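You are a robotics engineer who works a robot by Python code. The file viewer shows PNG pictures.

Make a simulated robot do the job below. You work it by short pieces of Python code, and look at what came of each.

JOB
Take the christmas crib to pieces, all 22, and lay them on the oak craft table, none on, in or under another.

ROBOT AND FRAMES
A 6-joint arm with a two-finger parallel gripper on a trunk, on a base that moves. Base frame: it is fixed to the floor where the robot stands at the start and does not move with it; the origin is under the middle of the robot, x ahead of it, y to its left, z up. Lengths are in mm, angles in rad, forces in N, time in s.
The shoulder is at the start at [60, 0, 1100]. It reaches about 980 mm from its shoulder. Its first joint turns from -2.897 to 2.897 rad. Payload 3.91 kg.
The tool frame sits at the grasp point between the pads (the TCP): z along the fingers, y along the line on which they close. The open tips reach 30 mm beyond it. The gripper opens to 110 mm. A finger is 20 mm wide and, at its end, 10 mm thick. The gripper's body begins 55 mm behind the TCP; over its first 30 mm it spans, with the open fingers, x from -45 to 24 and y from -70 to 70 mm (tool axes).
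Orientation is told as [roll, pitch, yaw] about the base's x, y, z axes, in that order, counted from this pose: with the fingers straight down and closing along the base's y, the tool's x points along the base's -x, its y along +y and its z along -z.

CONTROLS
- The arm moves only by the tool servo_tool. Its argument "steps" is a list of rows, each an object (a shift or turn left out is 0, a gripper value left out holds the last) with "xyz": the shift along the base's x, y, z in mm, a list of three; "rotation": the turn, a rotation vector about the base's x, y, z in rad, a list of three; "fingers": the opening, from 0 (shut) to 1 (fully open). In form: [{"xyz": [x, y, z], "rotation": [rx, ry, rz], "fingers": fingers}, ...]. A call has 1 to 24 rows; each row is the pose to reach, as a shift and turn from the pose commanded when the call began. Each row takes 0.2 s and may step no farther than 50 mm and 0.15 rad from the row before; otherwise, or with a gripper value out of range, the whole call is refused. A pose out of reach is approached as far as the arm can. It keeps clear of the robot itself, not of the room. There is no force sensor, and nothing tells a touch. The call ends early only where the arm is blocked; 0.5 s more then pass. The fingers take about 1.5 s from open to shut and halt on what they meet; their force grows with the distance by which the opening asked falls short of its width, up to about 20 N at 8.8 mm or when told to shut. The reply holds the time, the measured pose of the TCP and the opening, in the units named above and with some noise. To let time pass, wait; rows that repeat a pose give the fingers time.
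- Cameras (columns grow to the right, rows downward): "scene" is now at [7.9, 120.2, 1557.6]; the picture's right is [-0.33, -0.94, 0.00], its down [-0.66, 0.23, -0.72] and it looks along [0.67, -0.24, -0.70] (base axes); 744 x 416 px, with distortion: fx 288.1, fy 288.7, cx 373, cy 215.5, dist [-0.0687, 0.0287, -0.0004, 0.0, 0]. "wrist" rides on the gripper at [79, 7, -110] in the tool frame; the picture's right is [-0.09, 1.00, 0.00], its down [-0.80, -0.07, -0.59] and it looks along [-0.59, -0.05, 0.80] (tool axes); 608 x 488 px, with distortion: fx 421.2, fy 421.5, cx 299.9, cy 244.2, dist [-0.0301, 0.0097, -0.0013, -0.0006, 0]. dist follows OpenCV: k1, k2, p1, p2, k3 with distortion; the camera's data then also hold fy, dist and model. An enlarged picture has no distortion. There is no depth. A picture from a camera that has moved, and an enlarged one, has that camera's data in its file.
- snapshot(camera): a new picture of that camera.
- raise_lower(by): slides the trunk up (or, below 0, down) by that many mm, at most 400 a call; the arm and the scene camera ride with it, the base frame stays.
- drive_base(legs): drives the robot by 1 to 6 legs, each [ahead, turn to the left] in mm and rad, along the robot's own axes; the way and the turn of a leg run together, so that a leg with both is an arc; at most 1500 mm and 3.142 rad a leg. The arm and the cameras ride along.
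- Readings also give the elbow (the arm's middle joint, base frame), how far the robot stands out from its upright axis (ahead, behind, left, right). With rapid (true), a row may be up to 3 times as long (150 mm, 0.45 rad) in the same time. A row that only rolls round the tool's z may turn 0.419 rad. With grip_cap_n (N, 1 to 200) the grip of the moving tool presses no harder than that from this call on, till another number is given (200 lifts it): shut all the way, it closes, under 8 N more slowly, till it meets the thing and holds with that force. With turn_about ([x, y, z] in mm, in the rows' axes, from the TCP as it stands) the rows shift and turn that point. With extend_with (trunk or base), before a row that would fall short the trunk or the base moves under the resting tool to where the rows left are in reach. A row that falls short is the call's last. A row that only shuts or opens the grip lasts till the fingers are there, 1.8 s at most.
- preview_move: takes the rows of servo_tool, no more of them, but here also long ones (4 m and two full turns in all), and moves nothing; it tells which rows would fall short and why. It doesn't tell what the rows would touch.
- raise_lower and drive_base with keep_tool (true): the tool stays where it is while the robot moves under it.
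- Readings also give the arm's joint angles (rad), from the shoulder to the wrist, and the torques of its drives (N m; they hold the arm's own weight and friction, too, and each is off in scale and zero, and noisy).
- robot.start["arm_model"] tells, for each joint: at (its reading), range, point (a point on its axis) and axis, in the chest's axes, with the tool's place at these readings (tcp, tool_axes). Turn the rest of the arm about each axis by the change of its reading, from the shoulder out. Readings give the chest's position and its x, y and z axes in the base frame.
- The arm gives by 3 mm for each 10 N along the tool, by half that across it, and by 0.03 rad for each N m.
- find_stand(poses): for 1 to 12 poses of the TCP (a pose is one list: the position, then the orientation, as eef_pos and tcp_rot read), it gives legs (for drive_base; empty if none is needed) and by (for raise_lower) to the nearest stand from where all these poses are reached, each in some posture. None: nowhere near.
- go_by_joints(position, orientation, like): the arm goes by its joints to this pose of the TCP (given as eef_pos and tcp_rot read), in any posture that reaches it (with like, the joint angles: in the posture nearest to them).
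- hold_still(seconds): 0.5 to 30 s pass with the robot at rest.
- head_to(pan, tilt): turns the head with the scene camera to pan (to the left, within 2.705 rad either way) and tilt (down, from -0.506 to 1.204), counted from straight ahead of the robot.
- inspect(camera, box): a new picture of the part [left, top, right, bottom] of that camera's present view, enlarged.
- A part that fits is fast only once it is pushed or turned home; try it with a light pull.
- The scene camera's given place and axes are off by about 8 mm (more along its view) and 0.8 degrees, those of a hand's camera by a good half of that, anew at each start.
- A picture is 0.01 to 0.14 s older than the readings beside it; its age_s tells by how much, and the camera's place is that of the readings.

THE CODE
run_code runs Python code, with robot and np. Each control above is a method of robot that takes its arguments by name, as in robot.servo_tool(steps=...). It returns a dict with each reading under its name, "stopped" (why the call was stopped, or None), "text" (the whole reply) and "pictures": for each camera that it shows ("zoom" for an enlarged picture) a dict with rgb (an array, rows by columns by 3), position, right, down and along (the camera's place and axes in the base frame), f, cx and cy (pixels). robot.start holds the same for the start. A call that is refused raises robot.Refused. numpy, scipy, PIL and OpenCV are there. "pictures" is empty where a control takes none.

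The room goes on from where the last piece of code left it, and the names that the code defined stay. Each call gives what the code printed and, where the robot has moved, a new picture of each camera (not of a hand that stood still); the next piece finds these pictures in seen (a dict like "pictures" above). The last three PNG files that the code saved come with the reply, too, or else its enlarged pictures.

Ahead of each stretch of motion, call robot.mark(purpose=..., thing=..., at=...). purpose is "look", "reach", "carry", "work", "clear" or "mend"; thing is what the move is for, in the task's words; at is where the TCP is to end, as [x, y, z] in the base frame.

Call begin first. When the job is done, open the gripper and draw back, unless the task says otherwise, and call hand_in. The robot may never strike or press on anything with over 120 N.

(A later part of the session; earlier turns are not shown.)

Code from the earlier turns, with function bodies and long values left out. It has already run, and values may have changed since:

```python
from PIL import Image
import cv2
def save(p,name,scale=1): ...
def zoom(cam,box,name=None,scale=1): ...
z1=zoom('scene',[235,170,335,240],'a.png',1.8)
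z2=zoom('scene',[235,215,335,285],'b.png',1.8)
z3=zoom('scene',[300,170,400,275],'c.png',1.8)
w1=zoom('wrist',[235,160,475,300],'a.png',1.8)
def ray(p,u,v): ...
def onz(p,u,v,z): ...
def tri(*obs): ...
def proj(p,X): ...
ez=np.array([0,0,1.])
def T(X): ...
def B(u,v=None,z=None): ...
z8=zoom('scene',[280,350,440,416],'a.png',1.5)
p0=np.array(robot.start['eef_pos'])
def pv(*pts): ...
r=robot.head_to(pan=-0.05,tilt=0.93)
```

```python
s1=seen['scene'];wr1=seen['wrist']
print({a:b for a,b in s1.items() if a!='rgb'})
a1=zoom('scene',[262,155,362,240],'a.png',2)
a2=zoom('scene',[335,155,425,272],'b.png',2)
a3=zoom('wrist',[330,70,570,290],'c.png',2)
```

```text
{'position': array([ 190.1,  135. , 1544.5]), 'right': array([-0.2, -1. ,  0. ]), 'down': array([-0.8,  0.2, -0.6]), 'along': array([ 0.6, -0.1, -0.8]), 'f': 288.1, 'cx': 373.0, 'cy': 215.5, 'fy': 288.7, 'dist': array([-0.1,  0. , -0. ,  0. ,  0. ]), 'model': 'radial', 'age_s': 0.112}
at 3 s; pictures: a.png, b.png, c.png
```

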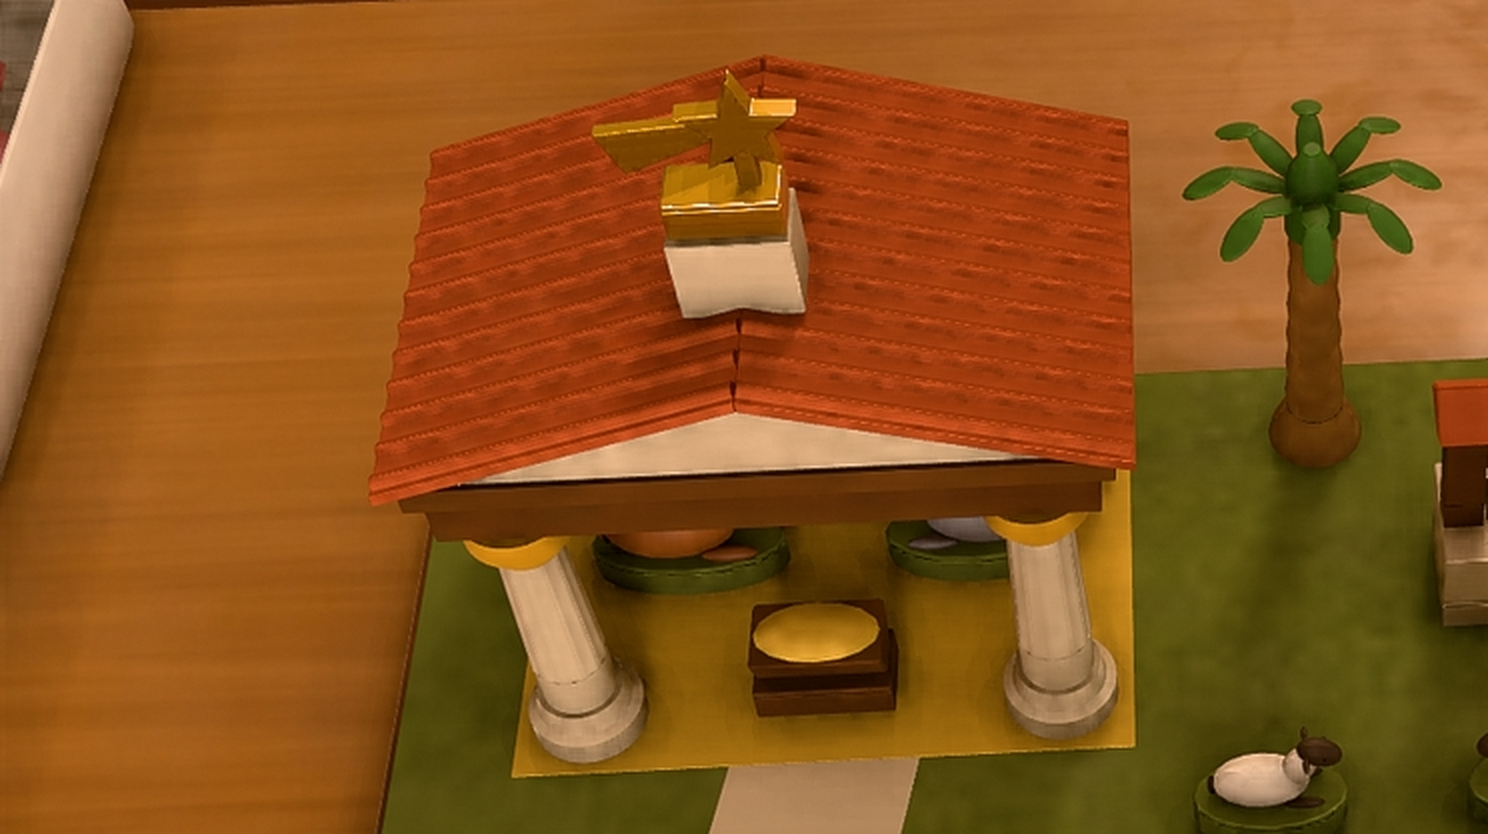

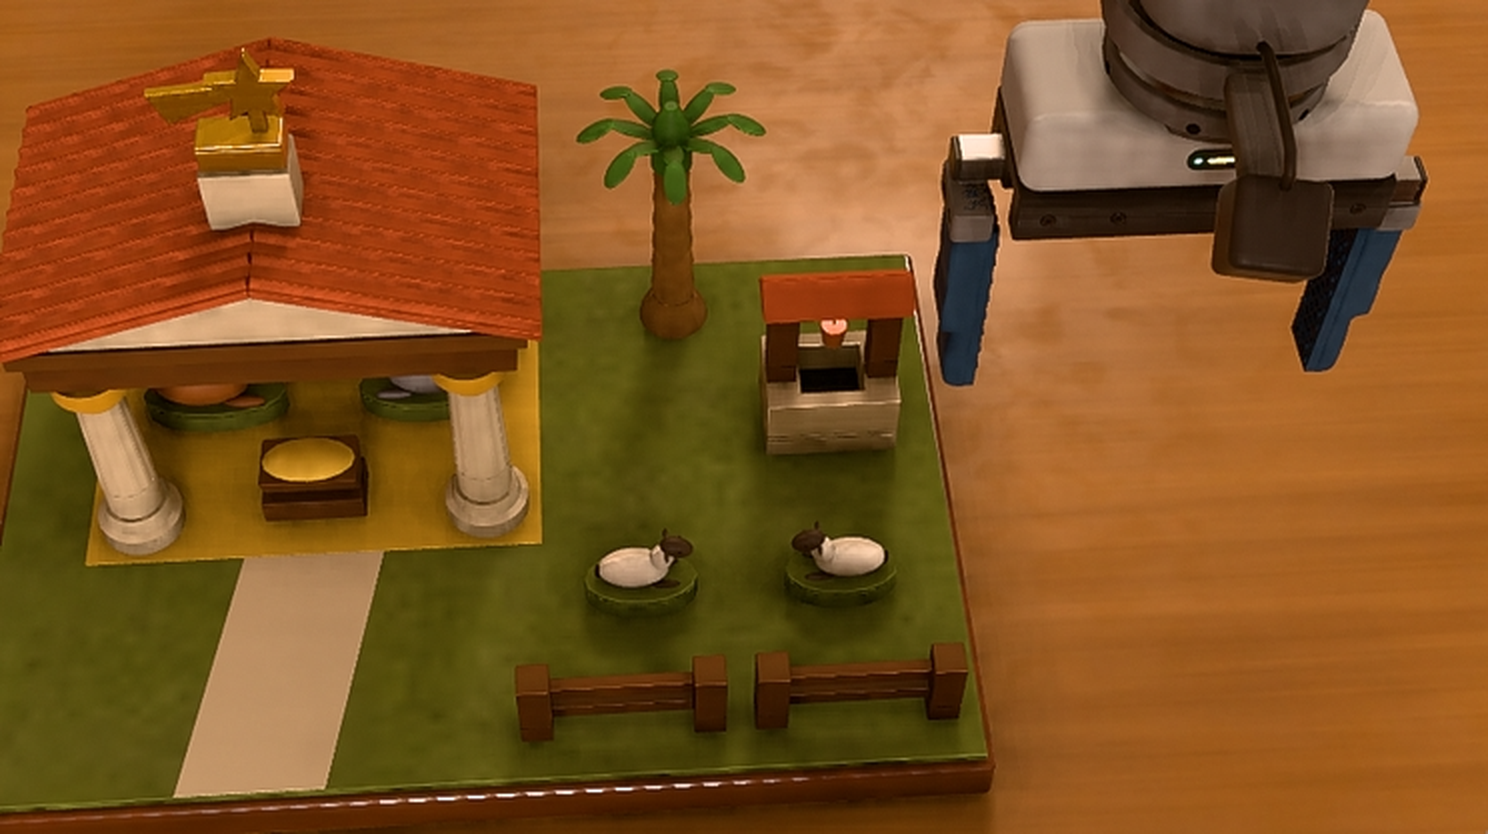

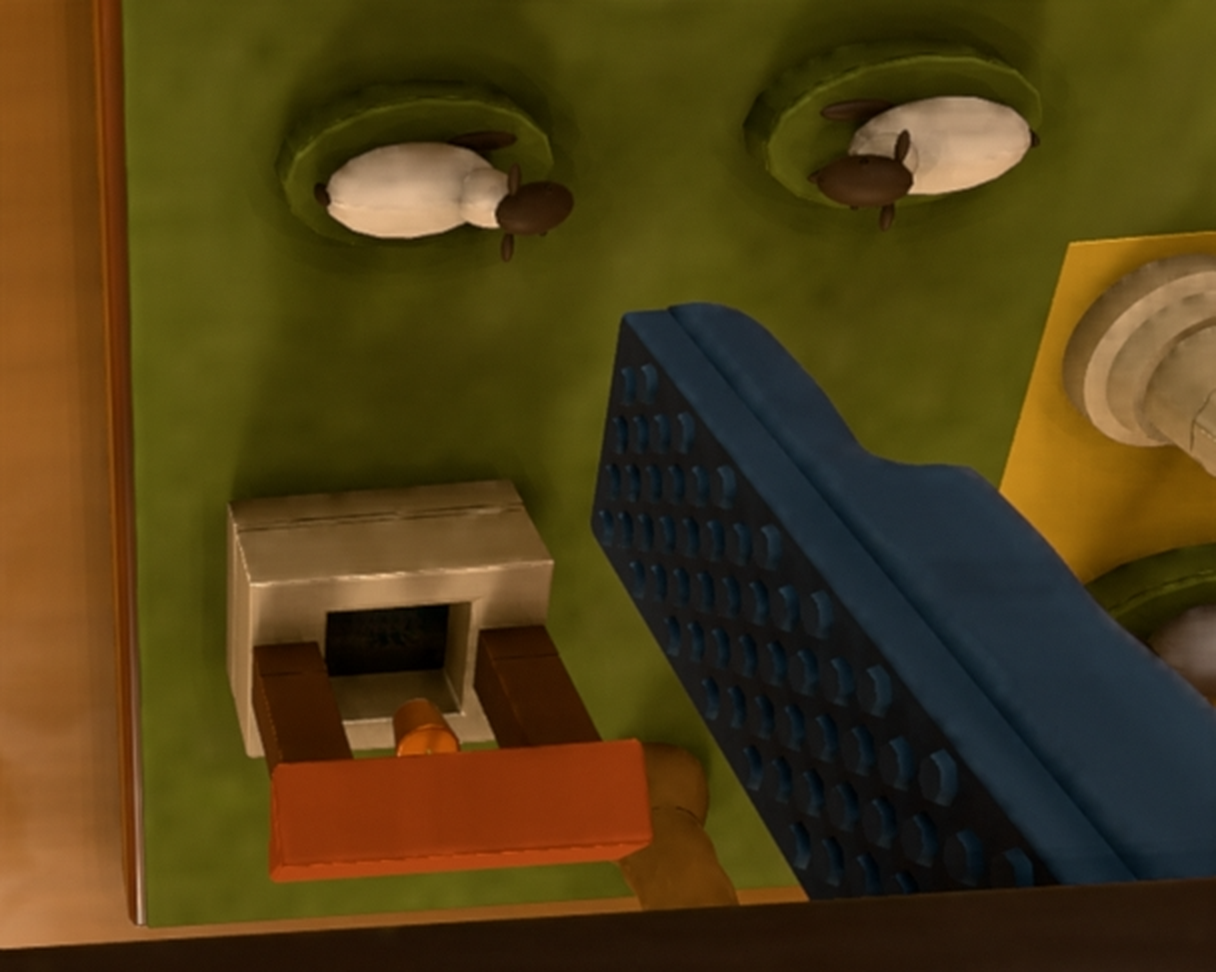

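```python
from scipy.spatial.transform import Rotation as Rot
from scipy.optimize import least_squares
np.set_printoptions(precision=2,suppress=True,linewidth=150)
R0=np.diag([-1.,1,-1])
def Rtool(rot): return Rot.from_euler('xyz',rot).as_matrix()@R0
last=r
Rt=Rtool(last['tcp_rot']);pt=np.array(last['eef_pos'])
for x in (10,-10):
  for y in (55,-55):
    X=pt+Rt@np.array([x,y,30.]); print(x,y,proj(wr1,X),proj(a2,X)*2)
print('cam in tool',Rt.T@(wr1['position']-pt),Rt.T@wr1['right'],Rt.T@wr1['down'],Rt.T@wr1['along'])
f1=zoom('wrist',[85,140,185,240],'a.png',2)
f2=zoom('wrist',[420,120,520,220],'b.png',2)
f3=zoom('scene',[398,165,482,215],'c.png',2)
for x in (10,-10):
  for y in (55,-55):
    X=pt+Rt@np.array([x,y,30.]); print(x,y,proj(f1,X)*2,proj(f2,X)*2,proj(f3,X)*2)
```

```text
10 55 [[447.47 154.96]] [[979.24 385.98]]
10 -55 [[148.03 179.04]] [[1306.52  372.29]]
-10 55 [[441.39 202.83]] [[971.23 339.49]]
-10 -55 [[162.97 223.68]] [[1292.93  326.27]]
cam in tool [  78.07    7.59 -110.19] [-0.09  1.   -0.  ] [-0.8  -0.07 -0.59] [-0.59 -0.05  0.8 ]
10 55 [[3643.71  146.93]] [[385.19 343.18]] [[290.57 736.81]]
10 -55 [[736.97 381.29]] [[-2511.99   576.77]] [[1051.8   704.99]]
-10 55 [[3583.17  611.72]] [[324.85 806.44]] [[271.94 628.7 ]]
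-10 -55 [[883.02 814.05]] [[-2366.41  1008.1 ]] [[1020.17  597.94]]
at 3 s; pictures: a.png, b.png, c.png
```

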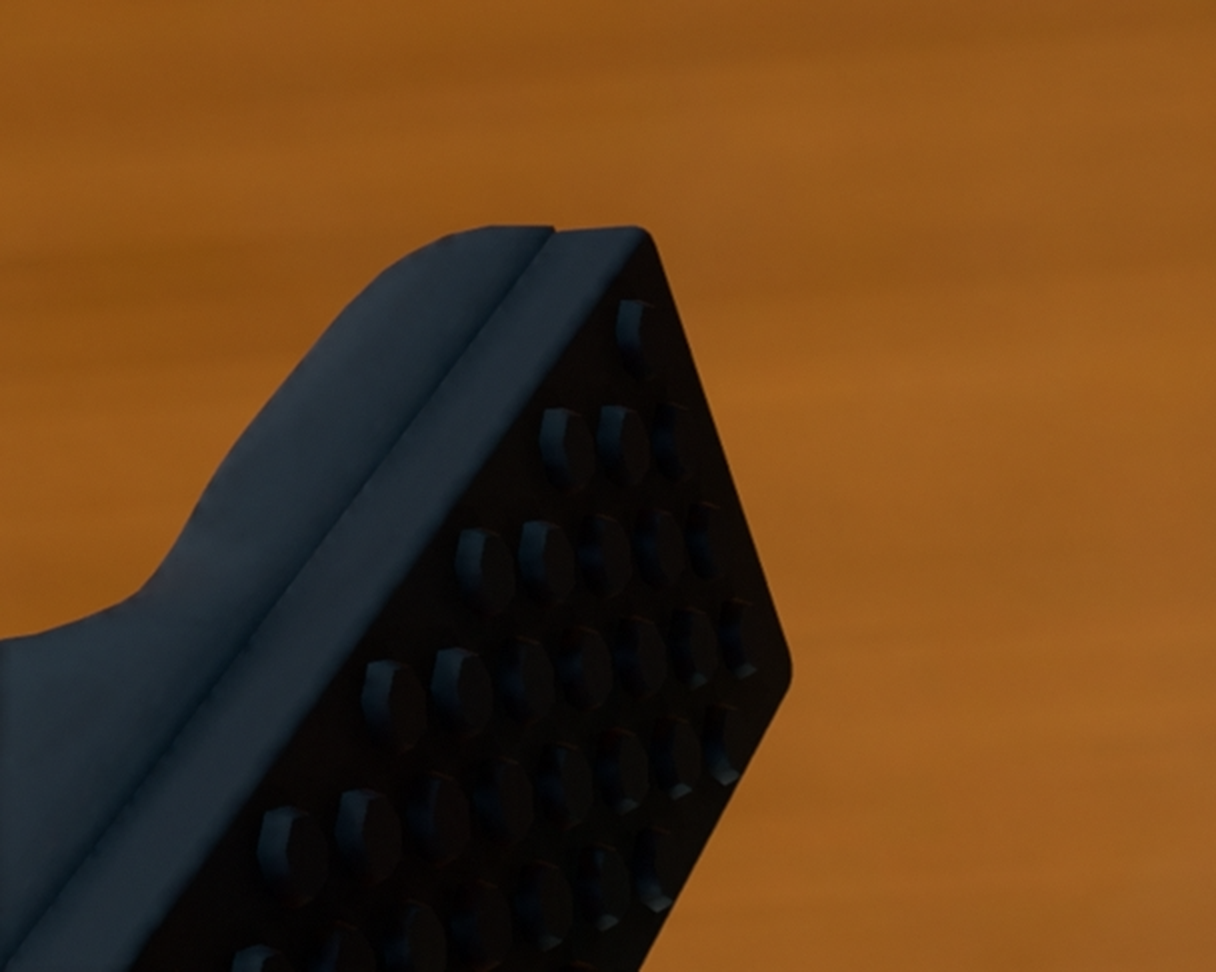

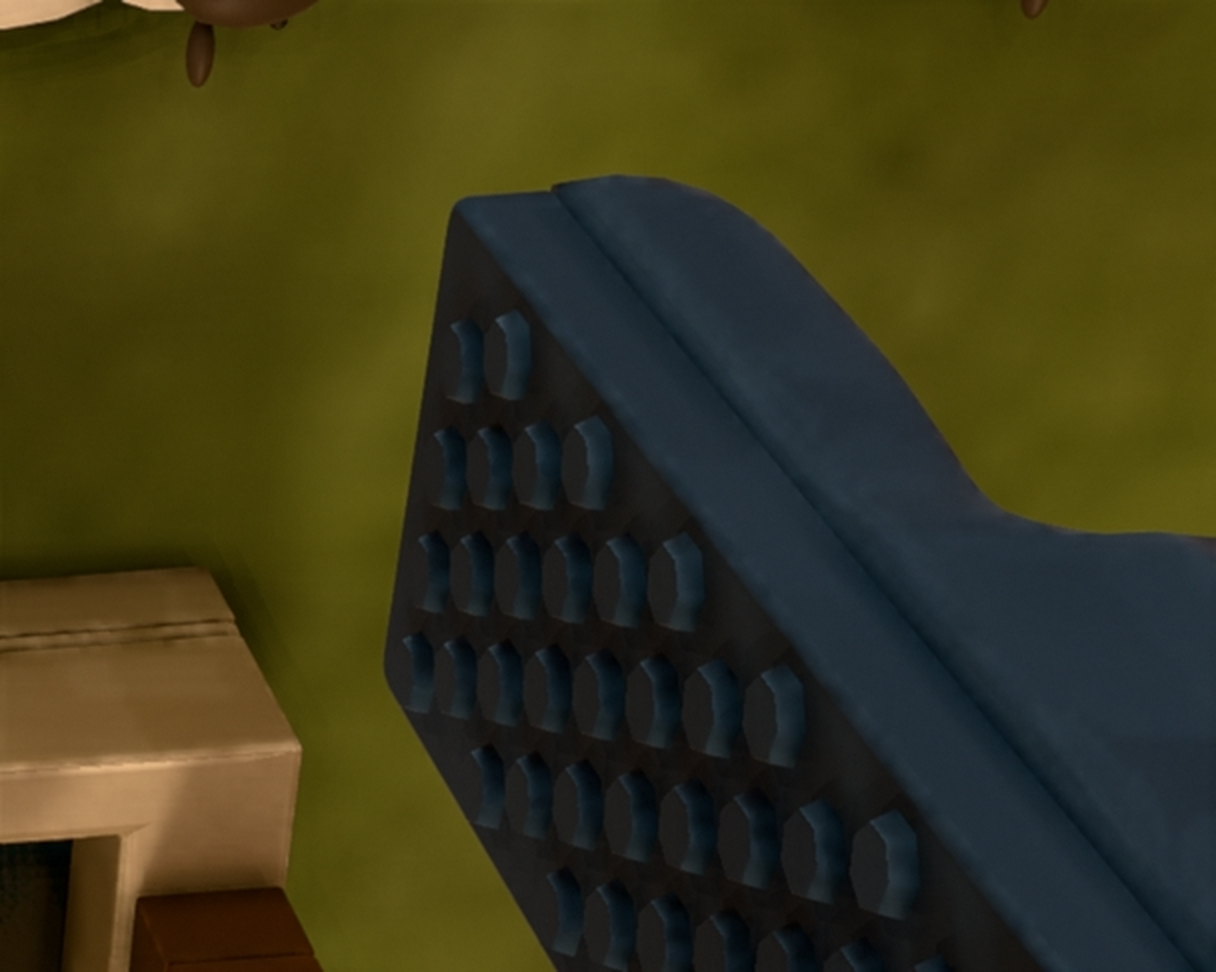

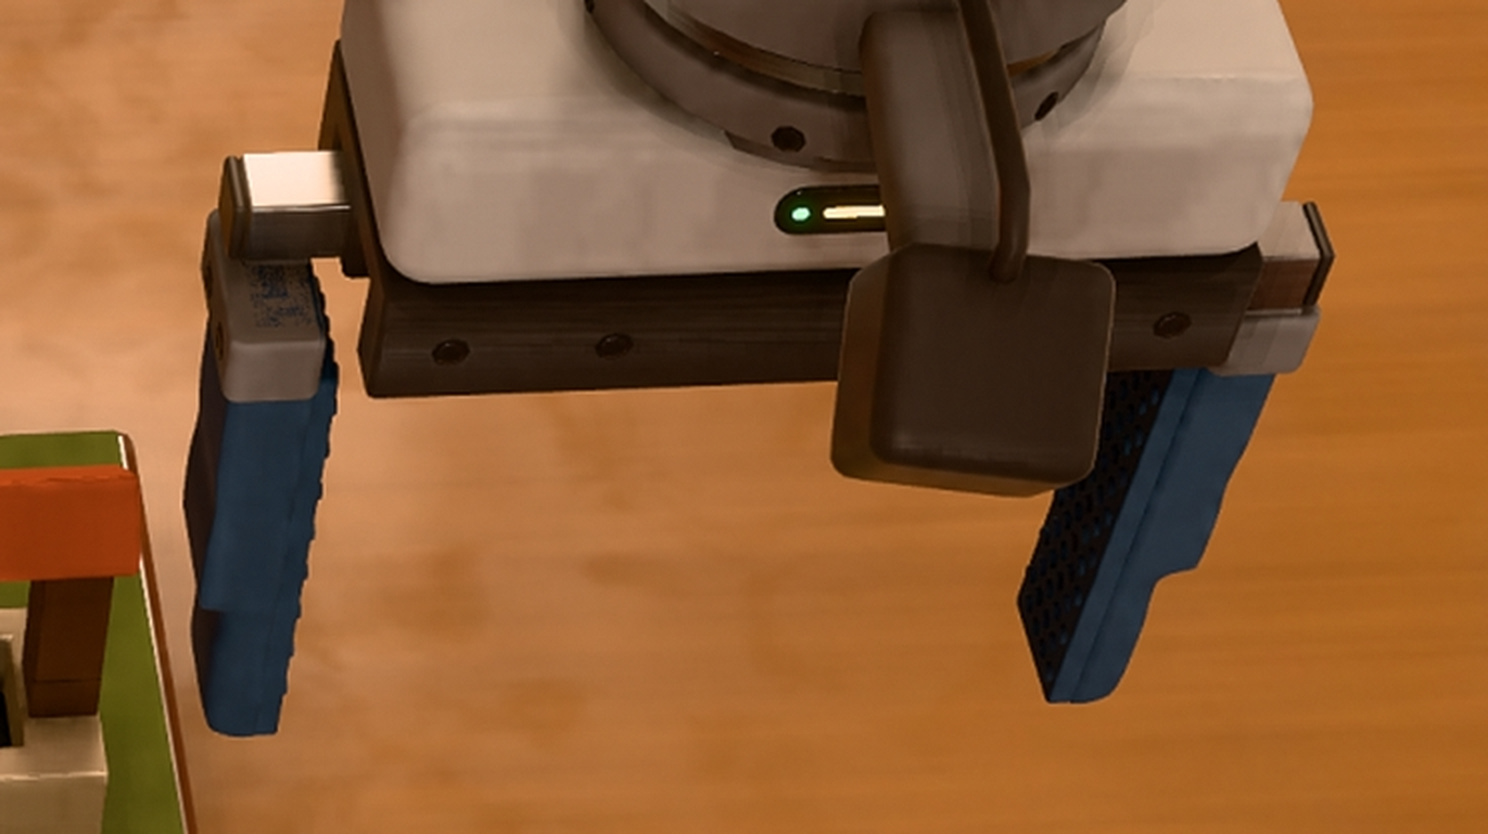

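```python
a4=zoom('wrist',[335,0,560,120],'a.png',2)
a5=zoom('scene',[342,222,420,270],'b.png',2)
a6=zoom('scene',[352,160,420,225],'c.png',2)
```

```text
at 3 s; pictures: a.png, b.png, c.png
```

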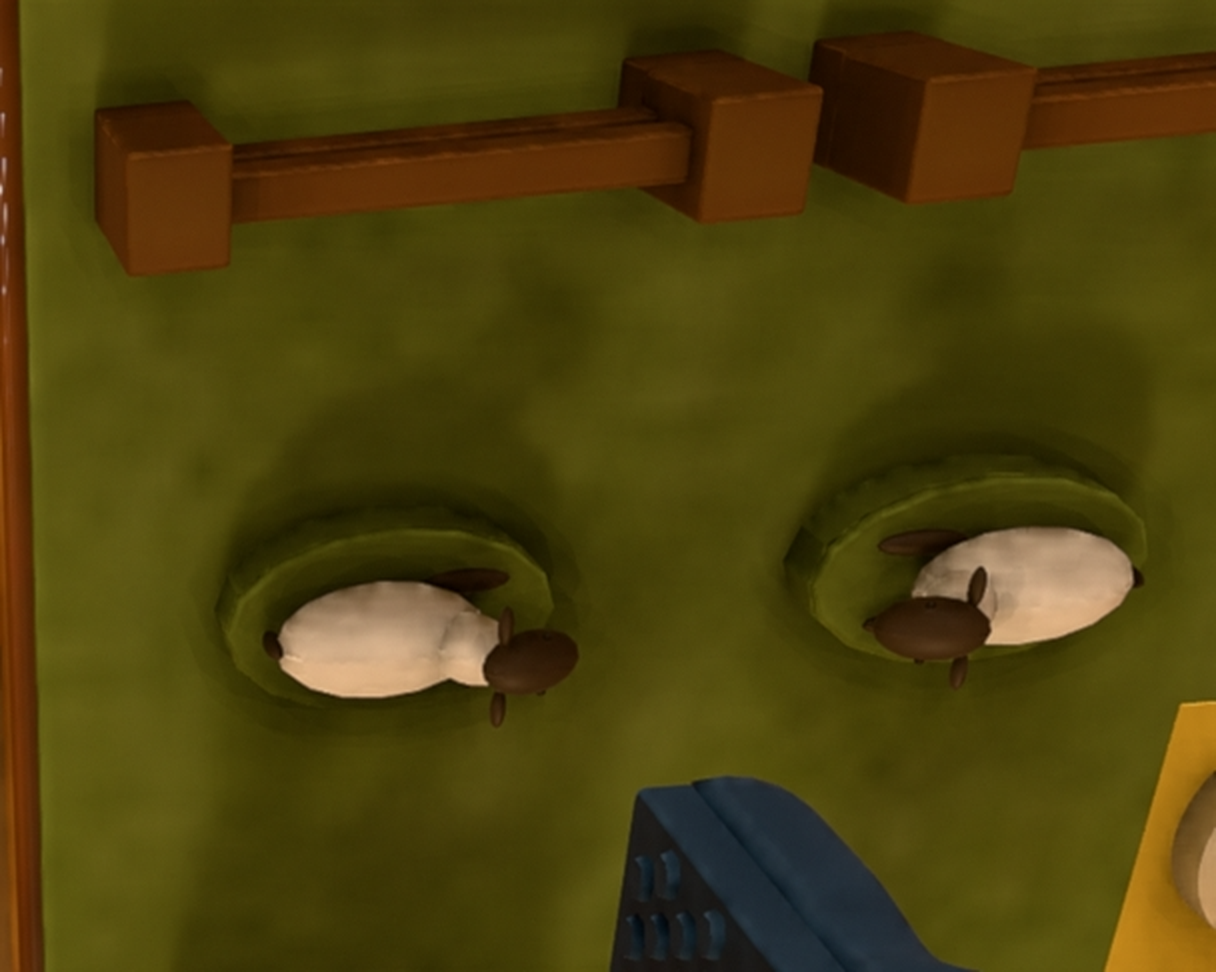

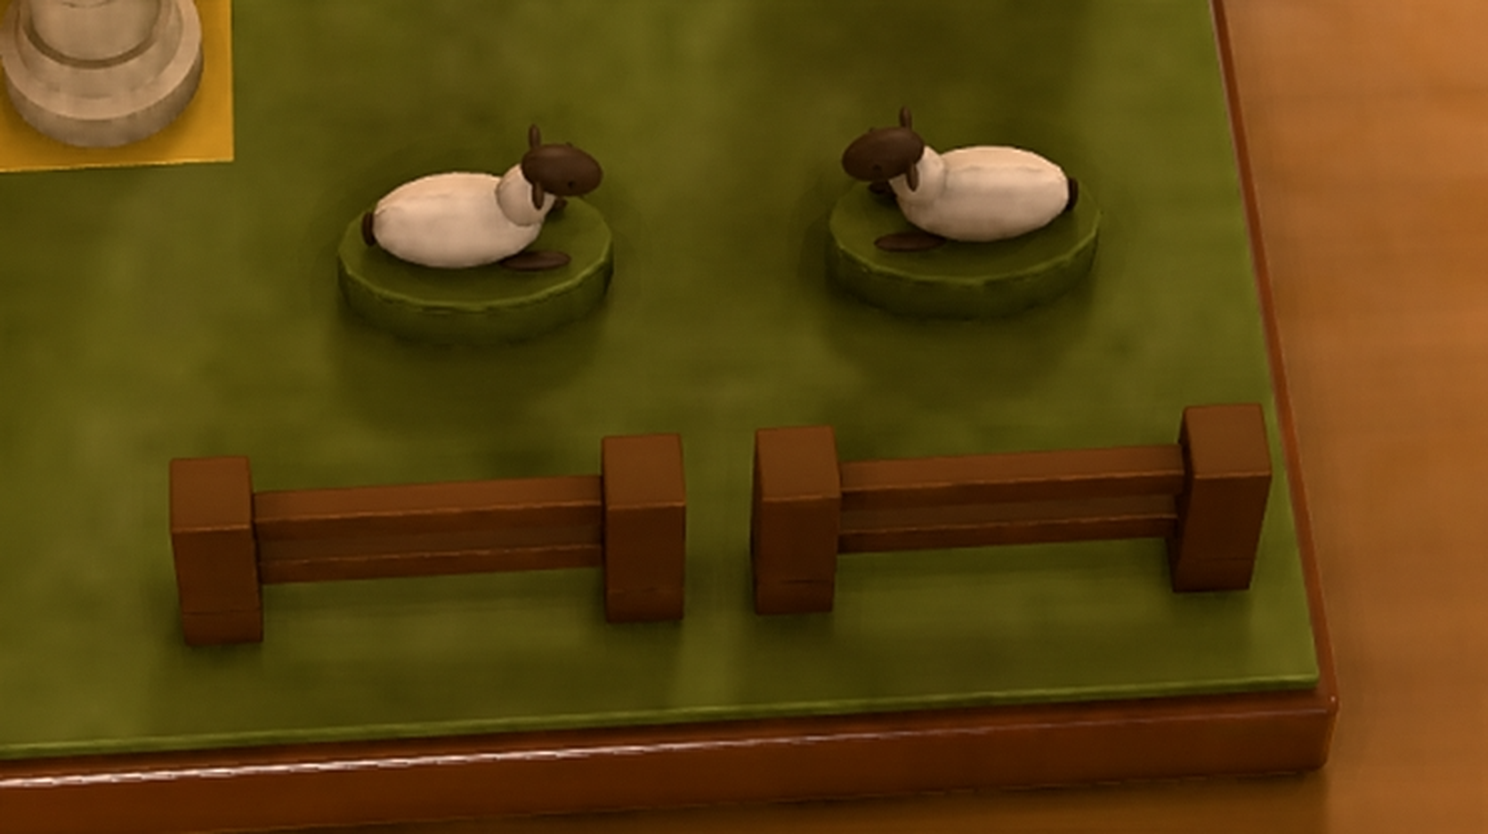

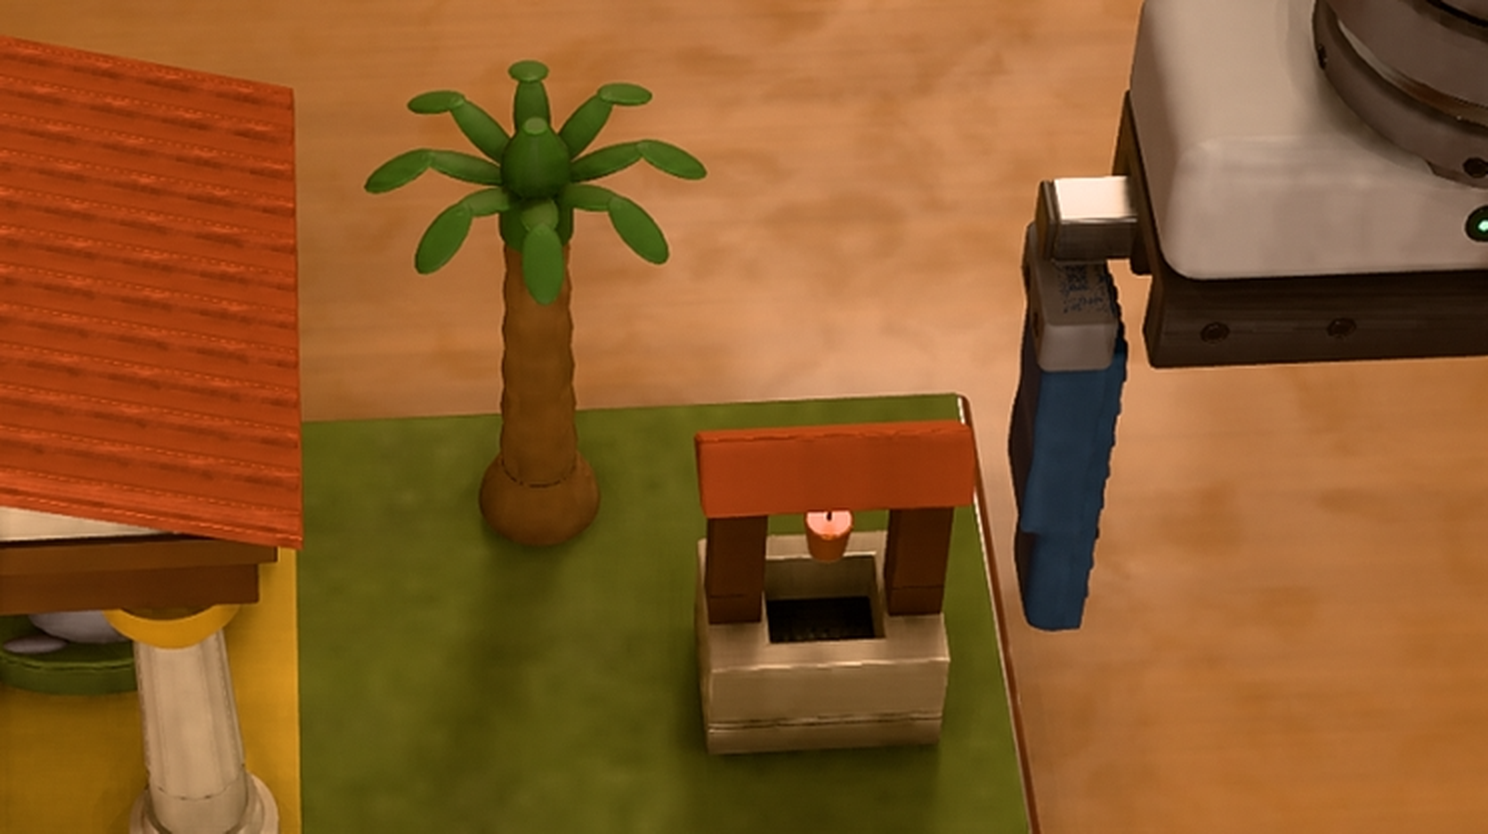

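```python
for p in (s1,a1,a2,a5,f3): print(p['position'],p['along']*100)
for p in (wr1,a3,a4,f1): print(p['position'],p['along']*100)
th=-0.190
ex=np.array([np.cos(th),np.sin(th),0]);ey=np.array([-np.sin(th),np.cos(th),0])
OBS=[]  # (name, pic, cam, group, u, v, sigma_rad)
def ob(pic,cam,grp,sc,**kw):
    for n,(u,v) in kw.items(): OBS.append((n,pic,cam,grp,(u+.5)/sc-.5,(v+.5)/sc-.5,2.0/sc/pic['f']+0.0003))
ob(z1,'s','s0',1.8,roofFL=(257,514),roofFR=(999,437),roofBR=(993,149),roofBL=(321,213),gable=(609,396),startip=(588,70),chFL=(561,321),chFR=(676,310),sbFL=(533,211),sbFR=(646,201),tail=(463,133),beamL=(326,557),beamR=(972,488),palmtop=(1167,163))
ob(z2,'s','s0',1.8,yFR=(1031,263),yFL=(413,335),pathL=(631,310),pathR=(819,288),gFL=(233,650),mangFL=(660,263),mangFR=(796,247),f4FL=(994,425),f3FR=(1272,394))
ob(z3,'s','s0',1.8,gFR=(845,641),f1FR=(817,553),f1footR=(818,611))
ob(w1,'w','w0',1.8,gFR=(85,247),f1FR=(112,430),f1footR=(127,328),f2FL=(539,466),f3FR=(599,473),f4FL=(1013,505),f1BR=(110,488),f2BL=(528,520),f3BR=(590,527))
ob(a1,'s','s1',2,roofFL=(369,504),roofFR=(1135,469),roofBR=(1128,120),roofBL=(432,152),gable=(735,412),startip=(727,69),chFL=(683,317),chFR=(804,313),sbFL=(663,210),sbFR=(779,206),tail=(593,126),beamL=(437,541),beamR=(1101,509),palmtop=(1313,149),yFR=(1135,746),yFL=(512,777),pathL=(727,768),pathR=(918,758),mangFL=(758,716),mangFR=(895,711))
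ob(a5,'s','s1',2,gFR=(1317,680),f1FR=(1271,473),f1footR=(1249,588),f2FL=(759,501),f3FR=(686,504),f4FL=(172,531),f1BR=(1261,404),f2BL=(757,430),f3BR=(680,434))
ob(a6,'s','s1',2,gBR=(957,394),wellFR=(949,658),wellFL=(709,668),wellfootR=(939,742),wellfootL=(708,754),wroofFL=(703,515),wroofFR=(974,504))
ob(a3,'w','w1',2,gBR=(147,924),yFR=(1070,242),wellFR=(249,583),wellFL=(553,561),wellfootR=(229,502),wellfootL=(511,480),wroofFL=(640,740),wroofFR=(276,765))
ob(a4,'w','w1',2,f1FR=(129,156),f1footR=(97,108),f2FL=(822,87),f3FR=(925,78),f1BR=(128,275),f2BL=(804,213),f3BR=(908,203))
KN={}
def tipobs(pic,cam,grp,sc,rd,lst,half=56):
    Rt=Rtool(rd['tcp_rot']);pt=np.array(rd['eef_pos'])
    for (x,sy),(u,v) in lst.items():
        n=f'tip{grp}{x}{sy}';KN[n]=pt+Rt@np.array([x,sy*half,30.]);ob(pic,cam,grp,sc,**{n:(u,v)})
tipobs(f1,'w','w1',2,last,{(10,-1):(650,226),(-10,-1):(795,675)})
tipobs(f2,'w','w1',2,last,{(10,1):(456,198),(-10,1):(385,675)})
tipobs(f3,'s','s1',2,last,{(10,1):(277,734),(10,-1):(1047,701),(-10,-1):(1017,600)})
PLANE=['gFR','gFL','gBR','yFR','yFL','pathL','pathR','f1footR','wellfootR','wellfootL','mangFL','mangFR']
CAL={'s':np.zeros(6),'w':np.zeros(6)}
def corr(p,c):
    M=np.stack([p['right'],p['down'],p['along']],1)
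    U,_,Vt=np.linalg.svd(M);M=U@Vt
    q=dict(p);q['position']=p['position']+M@c[:3];M2=M@Rot.from_rotvec(c[3:]).as_matrix()
    q['right'],q['down'],q['along']=M2.T;return q
PTS={}
def BA(verbose=True):
    global PTS,GC,ZP
    names=sorted({o[0] for o in OBS}); grps=sorted({o[3] for o in OBS})
    X0=[]
    for n in names:
        if n in KN: X0.append(KN[n]);continue
        if n in PTS: X0.append(PTS[n]);continue
        oo=[(o[1],o[4],o[5]) for o in OBS if o[0]==n]
        X0.append(tri(*oo)[0] if len({o[3] for o in OBS if o[0]==n})>1 else onz(*oo[0],810))
    ni={n:i for i,n in enumerate(names)};gi={g:i for i,g in enumerate(grps)}
    O=np.array([o[1]['position'] for o in OBS]);M=[];XY=[]
    for o in OBS:
        q=corr(o[1],np.zeros(6));m=np.stack([q['right'],q['down'],q['along']],1);M.append(m)
        d=m.T@ray(q,o[4],o[5])[1];XY.append(d[:2]/d[2])
    M=np.array(M);XY=np.array(XY);sg=np.array([o[6] for o in OBS])
    ci=np.array([0 if o[2]=='s' else 1 for o in OBS]);g_=np.array([gi[o[3]] for o in OBS]);n_=np.array([ni[o[0]] for o in OBS])
    st0=np.array([o[3] in('s0','w0') for o in OBS]);istip=np.array([o[0].startswith('tip') and o[2]=='w' for o in OBS])
    G=len(grps)
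    def un(x): return x[:12].reshape(2,6),x[12:12+6*G].reshape(G,6),x[12+6*G:15+6*G],x[15+6*G],x[16+6*G:].reshape(-1,3)
    def res(x):
        C,Gc,S,zp,X=un(x)
        c=C[ci]+Gc[g_]*(~istip)[:,None]
        P=X[n_].copy();P[st0]+=np.array([S[0],S[1],0])+S[2]*np.stack([-P[st0,1],P[st0,0],0*P[st0,0]],1)
        d=np.einsum('nij,ni->nj',M,P-O)-c[:,:3]
        d=Rot.from_rotvec(-c[:,3:]).apply(d)
        e=((d[:,:2]/d[:,2:]-XY)/sg[:,None]).ravel()
        pr=[C[0]/[6,6,8,.012,.012,.012],C[1]/[4,4,5,.007,.007,.007],(Gc/[.5,.5,.5,.0015,.0015,.0015]).ravel(),S/[2,2,.002]]
        pr+=[(X[ni[n]]-KN[n])/0.7 for n in KN if n in ni]
        pr+=[[(X[ni[n],2]-zp)/0.5 for n in PLANE if n in ni]]
        return np.concatenate([e]+pr)
    x0=np.concatenate([CAL['s'],CAL['w'],np.zeros(6*G+3),[810],np.ravel(X0)])
    sol=least_squares(res,x0,loss='soft_l1',f_scale=2,x_scale='jac')
    C,Gc,S,zp,X=un(sol.x);CAL['s'],CAL['w']=C;PTS=dict(zip(names,X));GC=dict(zip(grps,Gc));ZP=zp
    e=res(sol.x)[:2*len(OBS)].reshape(-1,2)
    cov=np.linalg.inv(sol.jac.T@sol.jac);sd=np.sqrt(np.diag(cov))
    print('cal s',C[0,:3],np.degrees(C[0,3:]),'w',C[1,:3],np.degrees(C[1,3:]),'S',S,'zp',zp,'+-',sd[15+6*G],'rms',e.std())
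    for o,r_ in zip(OBS,e):
        if np.abs(r_).max()>2.5: print('  bad',o[0],o[3],r_)
    if verbose:
        for n in names:
            if verbose is True or n in verbose: print(n,T(PTS[n]),sd[16+6*G:].reshape(-1,3)[ni[n]])
BA()
```

```text
[ 190.1  135.  1544.5] [ 58.2  -14.44 -80.03]
[ 190.1  135.  1544.5] [ 58.2  -14.44 -80.03]
[ 190.1  135.  1544.5] [ 58.2  -14.44 -80.03]
[ 190.1  135.  1544.5] [ 58.2  -14.44 -80.03]
[ 190.1  135.  1544.5] [ 58.2  -14.44 -80.03]
[ 499.1  -91.8 1149. ] [ 57.17 -16.34 -80.4 ]
[ 499.1  -91.8 1149. ] [ 57.17 -16.34 -80.4 ]
[ 499.1  -91.8 1149. ] [ 57.17 -16.34 -80.4 ]
[ 499.1  -91.8 1149. ] [ 57.17 -16.34 -80.4 ]
cal s [-1.25  2.62 -0.21] [0.25 0.21 0.12] w [-0.25  5.05  5.34] [ 0.15  0.3  -0.27] S [ 0.83 -0.73  0.  ] zp 807.4412414489253 +- 2.9319900366889047 rms 0.2796277775773627
beamL [664.88 398.4  916.63] [7.08 3.12 7.19]
beamR [667.96 210.05 914.21] [6.28 1.6  6.89]
chFL [697.1  321.34 970.74] [7.51 2.26 6.82]
chFR [695.67 287.88 971.85] [7.29 1.96 6.71]
f1BR [575.07  38.09 845.12] [1.3  0.85 2.61]
f1FR [561.78  38.09 845.35] [1.23 0.84 2.58]
f1footR [561.59  38.1  807.51] [1.34 0.98 2.9 ]
f2BL [574.8  120.74 844.69] [1.47 1.05 2.59]
f2FL [561.37 120.68 844.57] [1.41 1.04 2.58]
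f3BR [574.67 133.13 845.09] [1.5  1.1  2.59]
f3FR [561.35 132.57 844.79] [1.43 1.1  2.57]
f4FL [560.56 214.88 845.33] [1.91 1.58 3.02]
gBR [814.99  29.28 807.42] [3.31 1.62 2.98]
gFL [542.46 438.8  807.44] [2.94 3.28 2.97]
gFR [543.76  28.77 807.4 ] [1.36 1.09 2.97]
gable [660.72 304.41 971.47] [6.59 2.1  6.39]
mangFL [675.68 326.26 807.44] [3.   2.4  2.97]
mangFR [675.5  282.71 807.45] [2.85 2.12 2.97]
palmtop [785.67 142.7  939.79] [8.6  2.17 7.7 ]
pathL [656.45 334.37 807.44] [2.9  2.46 2.97]
pathR [656.76 274.75 807.44] [2.7  2.06 2.97]
roofBL [792.94 409.83 945.89] [10.52  3.32  8.4 ]
roofBR [801.69 199.11 939.85] [9.34 1.95 8.  ]
roofFL [657.73 409.17 942.98] [7.   3.24 6.87]
roofFR [660.81 198.65 940.22] [6.06 1.54 6.49]
sbFL [ 698.44  319.58 1010.8 ] [7.63 2.24 6.44]
sbFR [ 699.46  288.83 1009.7 ] [7.49 1.96 6.4 ]
startip [ 709.93  296.75 1049.09] [7.93 2.02 6.16]
tail [ 707.33  334.15 1033.51] [8.03 2.39 6.37]
tips1-10-1 [ 595.37  -59.77 1008.8 ] [0.59 0.56 0.63]
tips110-1 [ 575.83  -59.58 1009.07] [0.59 0.56 0.63]
tips1101 [ 575.94   52.1  1009.06] [0.6  0.59 0.65]
tipw1-10-1 [ 595.16  -59.82 1008.77] [0.49 0.52 0.63]
tipw1-101 [ 595.56   52.38 1008.8 ] [0.51 0.49 0.63]
tipw110-1 [ 575.59  -59.55 1008.88] [0.47 0.52 0.64]
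tipw1101 [ 575.99   52.4  1008.98] [0.49 0.51 0.65]
wellFL [700.52 105.87 840.02] [2.61 1.18 3.37]
wellFR [700.5   47.77 840.1 ] [2.82 1.13 3.91]
wellfootL [699.69 105.66 807.47] [2.41 1.27 2.97]
wellfootR [700.11  47.9  807.44] [2.31 1.23 2.97]
wroofFL [707.59 108.34 889.42] [2.49 1.08 2.82]
wroofFR [706.54  45.61 890.92] [2.79 1.01 3.37]
yFL [656.66 401.85 807.44] [3.16 2.94 2.97]
yFR [657.62 206.57 807.4 ] [2.31 1.69 2.95]
at 3 s; pictures: none, as the robot has not moved
```

```python
def C(p,cam=None):
    if cam is None: cam='s' if p['position'][2]>1450 else 'w'
    return corr(p,CAL[cam])
def tz(p,u,v,z,sc=1): return T(onz(C(p),(u+.5)/sc-.5,(v+.5)/sc-.5,z))
def topview(p,z,u0,u1,v0,v1,res=1.0,name=None,grid=50):
    q=C(p)
    us=np.arange(u1,u0,-1/res);vs=np.arange(v1,v0,-1/res)
    U,V=np.meshgrid(us,vs,indexing='ij')
    X=U[...,None]*ex+V[...,None]*ey+z*ez
    uv=proj(q,X.reshape(-1,3)).reshape(U.shape+(2,)).astype(np.float32)
    im=cv2.remap(np.ascontiguousarray(p['rgb']),uv[...,0],uv[...,1],cv2.INTER_CUBIC)
    if grid:
        ov=im.copy()
        for u in np.arange(np.ceil(u0/grid)*grid,u1,grid):
            y=int(round((u1-u)*res));cv2.line(ov,(0,y),(im.shape[1],y),(0,255,255),1)
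        for v in np.arange(np.ceil(v0/grid)*grid,v1,grid):
            x=int(round((v1-v)*res));cv2.line(ov,(x,0),(x,im.shape[0]),(0,255,255),1)
        im=cv2.addWeighted(ov,.35,im,.65,0)
        for u in np.arange(np.ceil(u0/grid)*grid,u1,grid): cv2.putText(im,str(int(u)),(2,int((u1-u)*res)-2),0,.45,(255,255,255),1)
        for v in np.arange(np.ceil(v0/grid)*grid,v1,grid): cv2.putText(im,str(int(v)),(int((v1-v)*res)+2,12),0,.45,(255,255,255),1)
    if name: Image.fromarray(im).save(name)
    return im
big=zoom('scene',[200,120,680,310])
topview(big,787,450,1100,-800,700,1.0,'a.png')
print('plate bottom',tz(a5,1326,768,787,2),tz(a5,1326,768,790,2),'rim top',tz(a5,1335,703,805,2))
b1=zoom('scene',[460,125,560,200],'b.png',1.5)
```

```text
plate bottom [538.32  25.9  787.  ] [536.82  26.47 790.  ] rim top [541.    26.14 805.  ]
at 3 s; pictures: a.png, b.png
```

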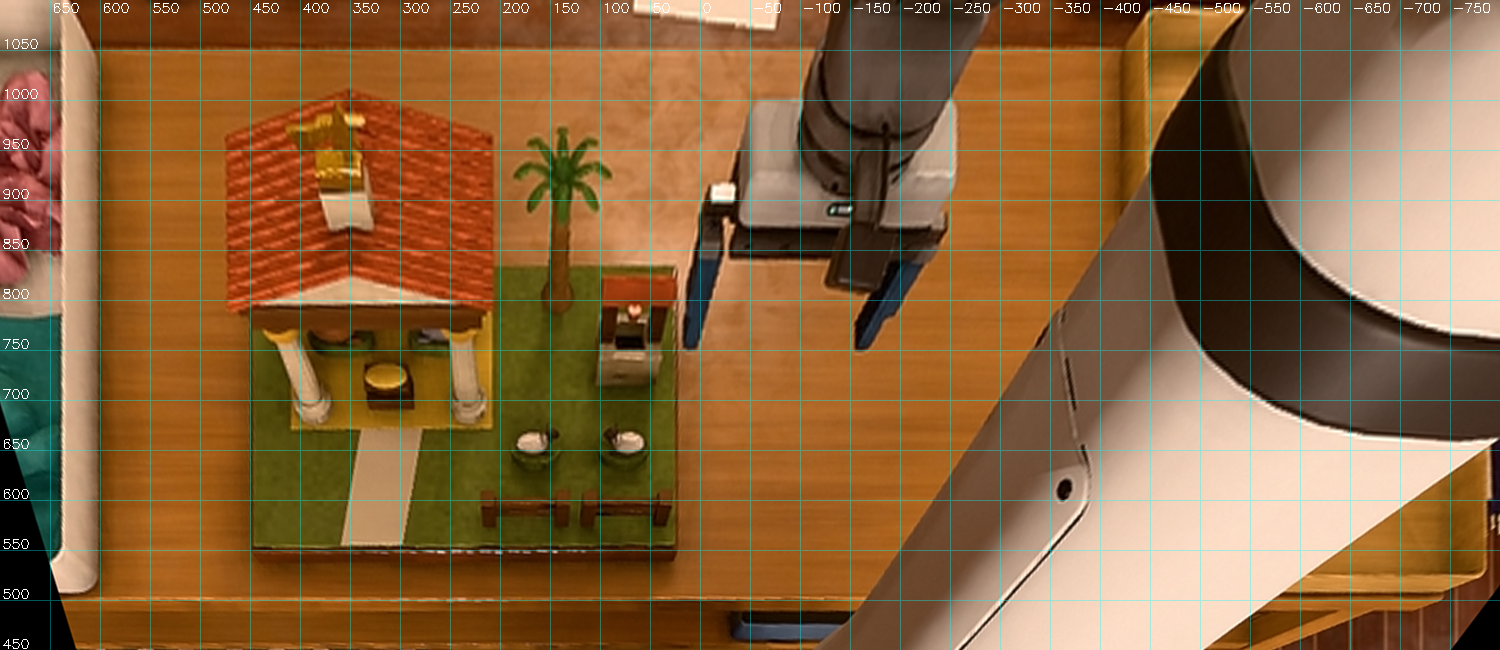

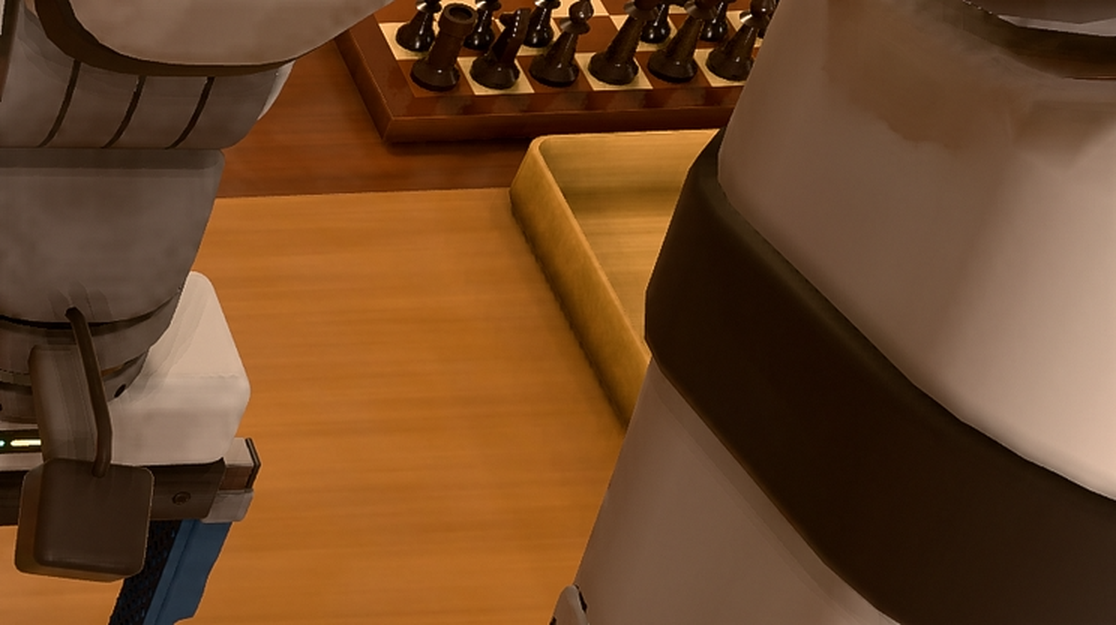

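```python
CMD={'p':T(np.array([574.4,-114.0,1039.3])),'R':Rot.from_euler('z',-0.191),'f':110.}
def ORI(yaw,tilt=(0,0,0)):
    # yaw in degrees from the table's depth axis; tilt: rotation vector (deg) about table u,v,z axes
    return Rot.from_rotvec(np.radians(B(tilt)))*Rot.from_euler('z',th+np.radians(yaw))
LOG=[]
def plan(pts,R=None,f=None,vmax=46,v0=14,v1=8,acc=14,blend=35,rot_span=(0.1,0.9),f_span=(0.2,0.7),slow0=0,slow1=0):
    P=[CMD['p']]+[np.array(p,float) for p in pts]
    Q=[P[0]]
    for i in range(1,len(P)-1):
        a,b,c=P[i-1],P[i],P[i+1];la,lc=np.linalg.norm(b-a),np.linalg.norm(c-b)
        ra,rc=min(blend,la*.5),min(blend,lc*.5)
        s,e=b+(a-b)/la*ra,b+(c-b)/lc*rc
        for t in np.linspace(0,1,12): Q.append((1-t)**2*s+2*t*(1-t)*b+t*t*e)
    Q.append(P[-1]);Q=np.array(Q)
    S=np.r_[0,np.cumsum(np.linalg.norm(np.diff(Q,axis=0),axis=1))];L=S[-1]
    R=CMD['R'] if R is None else R; f=CMD['f'] if f is None else f
    rv=(R*CMD['R'].inv()).as_rotvec();ang=np.linalg.norm(rv)
    s=np.linspace(0,L,600)
    v=np.minimum(vmax,np.minimum(np.sqrt(v0**2+2*acc*np.maximum(s-slow0,0)),np.sqrt(v1**2+2*acc*np.maximum(L-slow1-s,0))))
    def ramp(x,sp):
        t=np.clip((x-sp[0])/(sp[1]-sp[0]),0,1);return t
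    if ang>1e-3:
        vr=0.143*L*(rot_span[1]-rot_span[0])/ang
        m=(s/L>rot_span[0]-.03)&(s/L<rot_span[1]+.03);v[m]=np.minimum(v[m],vr)
    t=np.r_[0,np.cumsum(np.diff(s)/(.5*(v[1:]+v[:-1])))];n=max(1,int(np.ceil(t[-1])))
    ss=np.interp(np.linspace(0,t[-1],n+1)[1:],t,s)
    rows=[]
    for x in ss:
        p=np.array([np.interp(x,S,Q[:,k]) for k in range(3)])
        rows.append((p,Rot.from_rotvec(rv*ramp(x/L,rot_span))*CMD['R'],CMD['f']+(f-CMD['f'])*ramp(x/L,f_span)))
    return rows
def steps_of(rows,fing=True):
    return [dict(xyz=[float(a) for a in B(p-CMD['p'])],rotation=[float(a) for a in (R*CMD['R'].inv()).as_rotvec()],fingers=float(np.clip(f/110,0,1))) for p,R,f in rows]
def show(r):
    p=T(r['eef_pos']);dR=(Rot.from_euler('xyz',r['tcp_rot'])*CMD['R'].inv()).as_rotvec()
    print(f"t={r['time_s']} p={p} err={p-CMD['p']} dR={np.degrees(T(dR))} w={r['grip_width']} tq={r['joint torques']} trunk={r['trunk travel left (down, up)'][1]} stop={r['stopped']}")
def run(rows,**kw):
    global last
    for i in range(0,len(rows),24):
        ch=rows[i:i+24]
        last=robot.servo_tool(steps=steps_of(ch),**kw);LOG.append(last)
        CMD['p'],CMD['R'],CMD['f']=ch[-1]
        show(last)
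        if last['stopped']: print(last['text']); raise RuntimeError('stopped')
    return last
def go(pts,R=None,f=None,**kw): return run(plan(pts,R,f,**kw))
def grip(f,**kw): return run([(CMD['p'],CMD['R'],f)],**kw)
def mark(purpose,thing,p): robot.mark(purpose=purpose,thing=thing,at=[float(round(a,1)) for a in B(p)])
def check(rows): print(len(rows),robot.preview_move(steps=steps_of(rows[-24:]))['text'][:300])
rows=plan([(650,130,1108),(706,304,1108)],ORI(90),48,blend=90,rot_span=(0.02,0.95))
check(rows)
mark('reach','star of the christmas crib',(706,304,1108))
run(rows)
print(last['joint angles'])
```

```text
13 every row is in reach
t=5.9 p=[ 708.14  303.4  1106.8 ] err=[ 2.14 -0.6  -1.2 ] dR=[-0.11  0.11 -0.16] w=47.4 tq=[-0.16, -19.75, 0.03, -7.47, -0.13, -0.13, 0.07] trunk=85.0 stop=None
[-0.522, 0.473, 0.0, 1.546, -0.002, 1.124, -1.047]
at 6 s; pictures: scene, wrist
```

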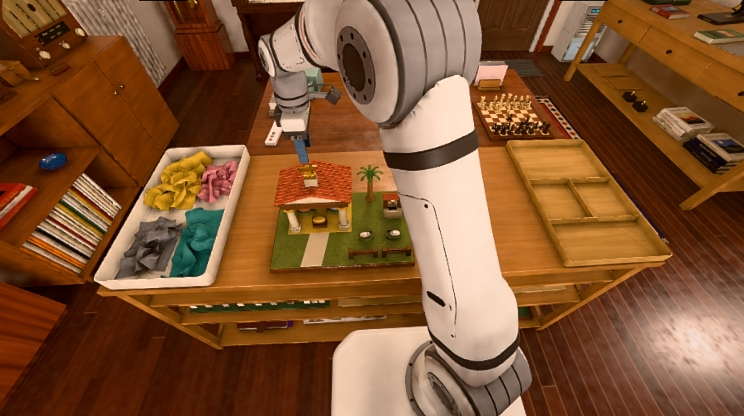

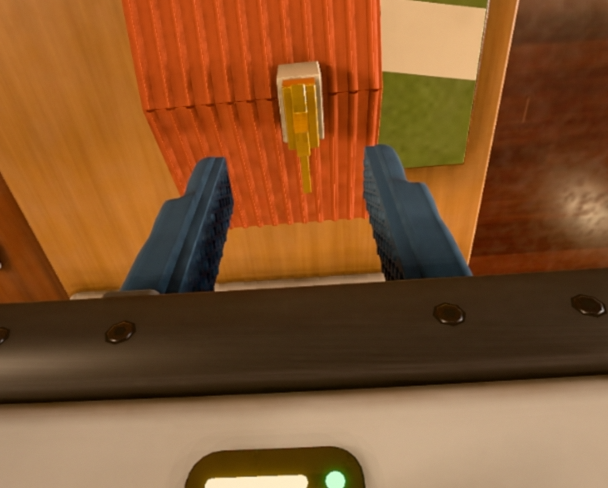

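```python
c1=zoom('wrist',[240,50,380,200],'a.png',2)
c2=zoom('wrist',[130,0,500,240],'b.png',2)
c3=zoom('scene',[275,125,345,195],'c.png',2)
rd2=last
print(last['eef_pos'],last['tcp_rot'],c1['position'])
```

```text
[752.7, 164.2, 1106.8] [0.002, 0.002, 1.378] [ 731.3   87.8 1218.7]
at 6 s; pictures: a.png, b.png, c.png
```

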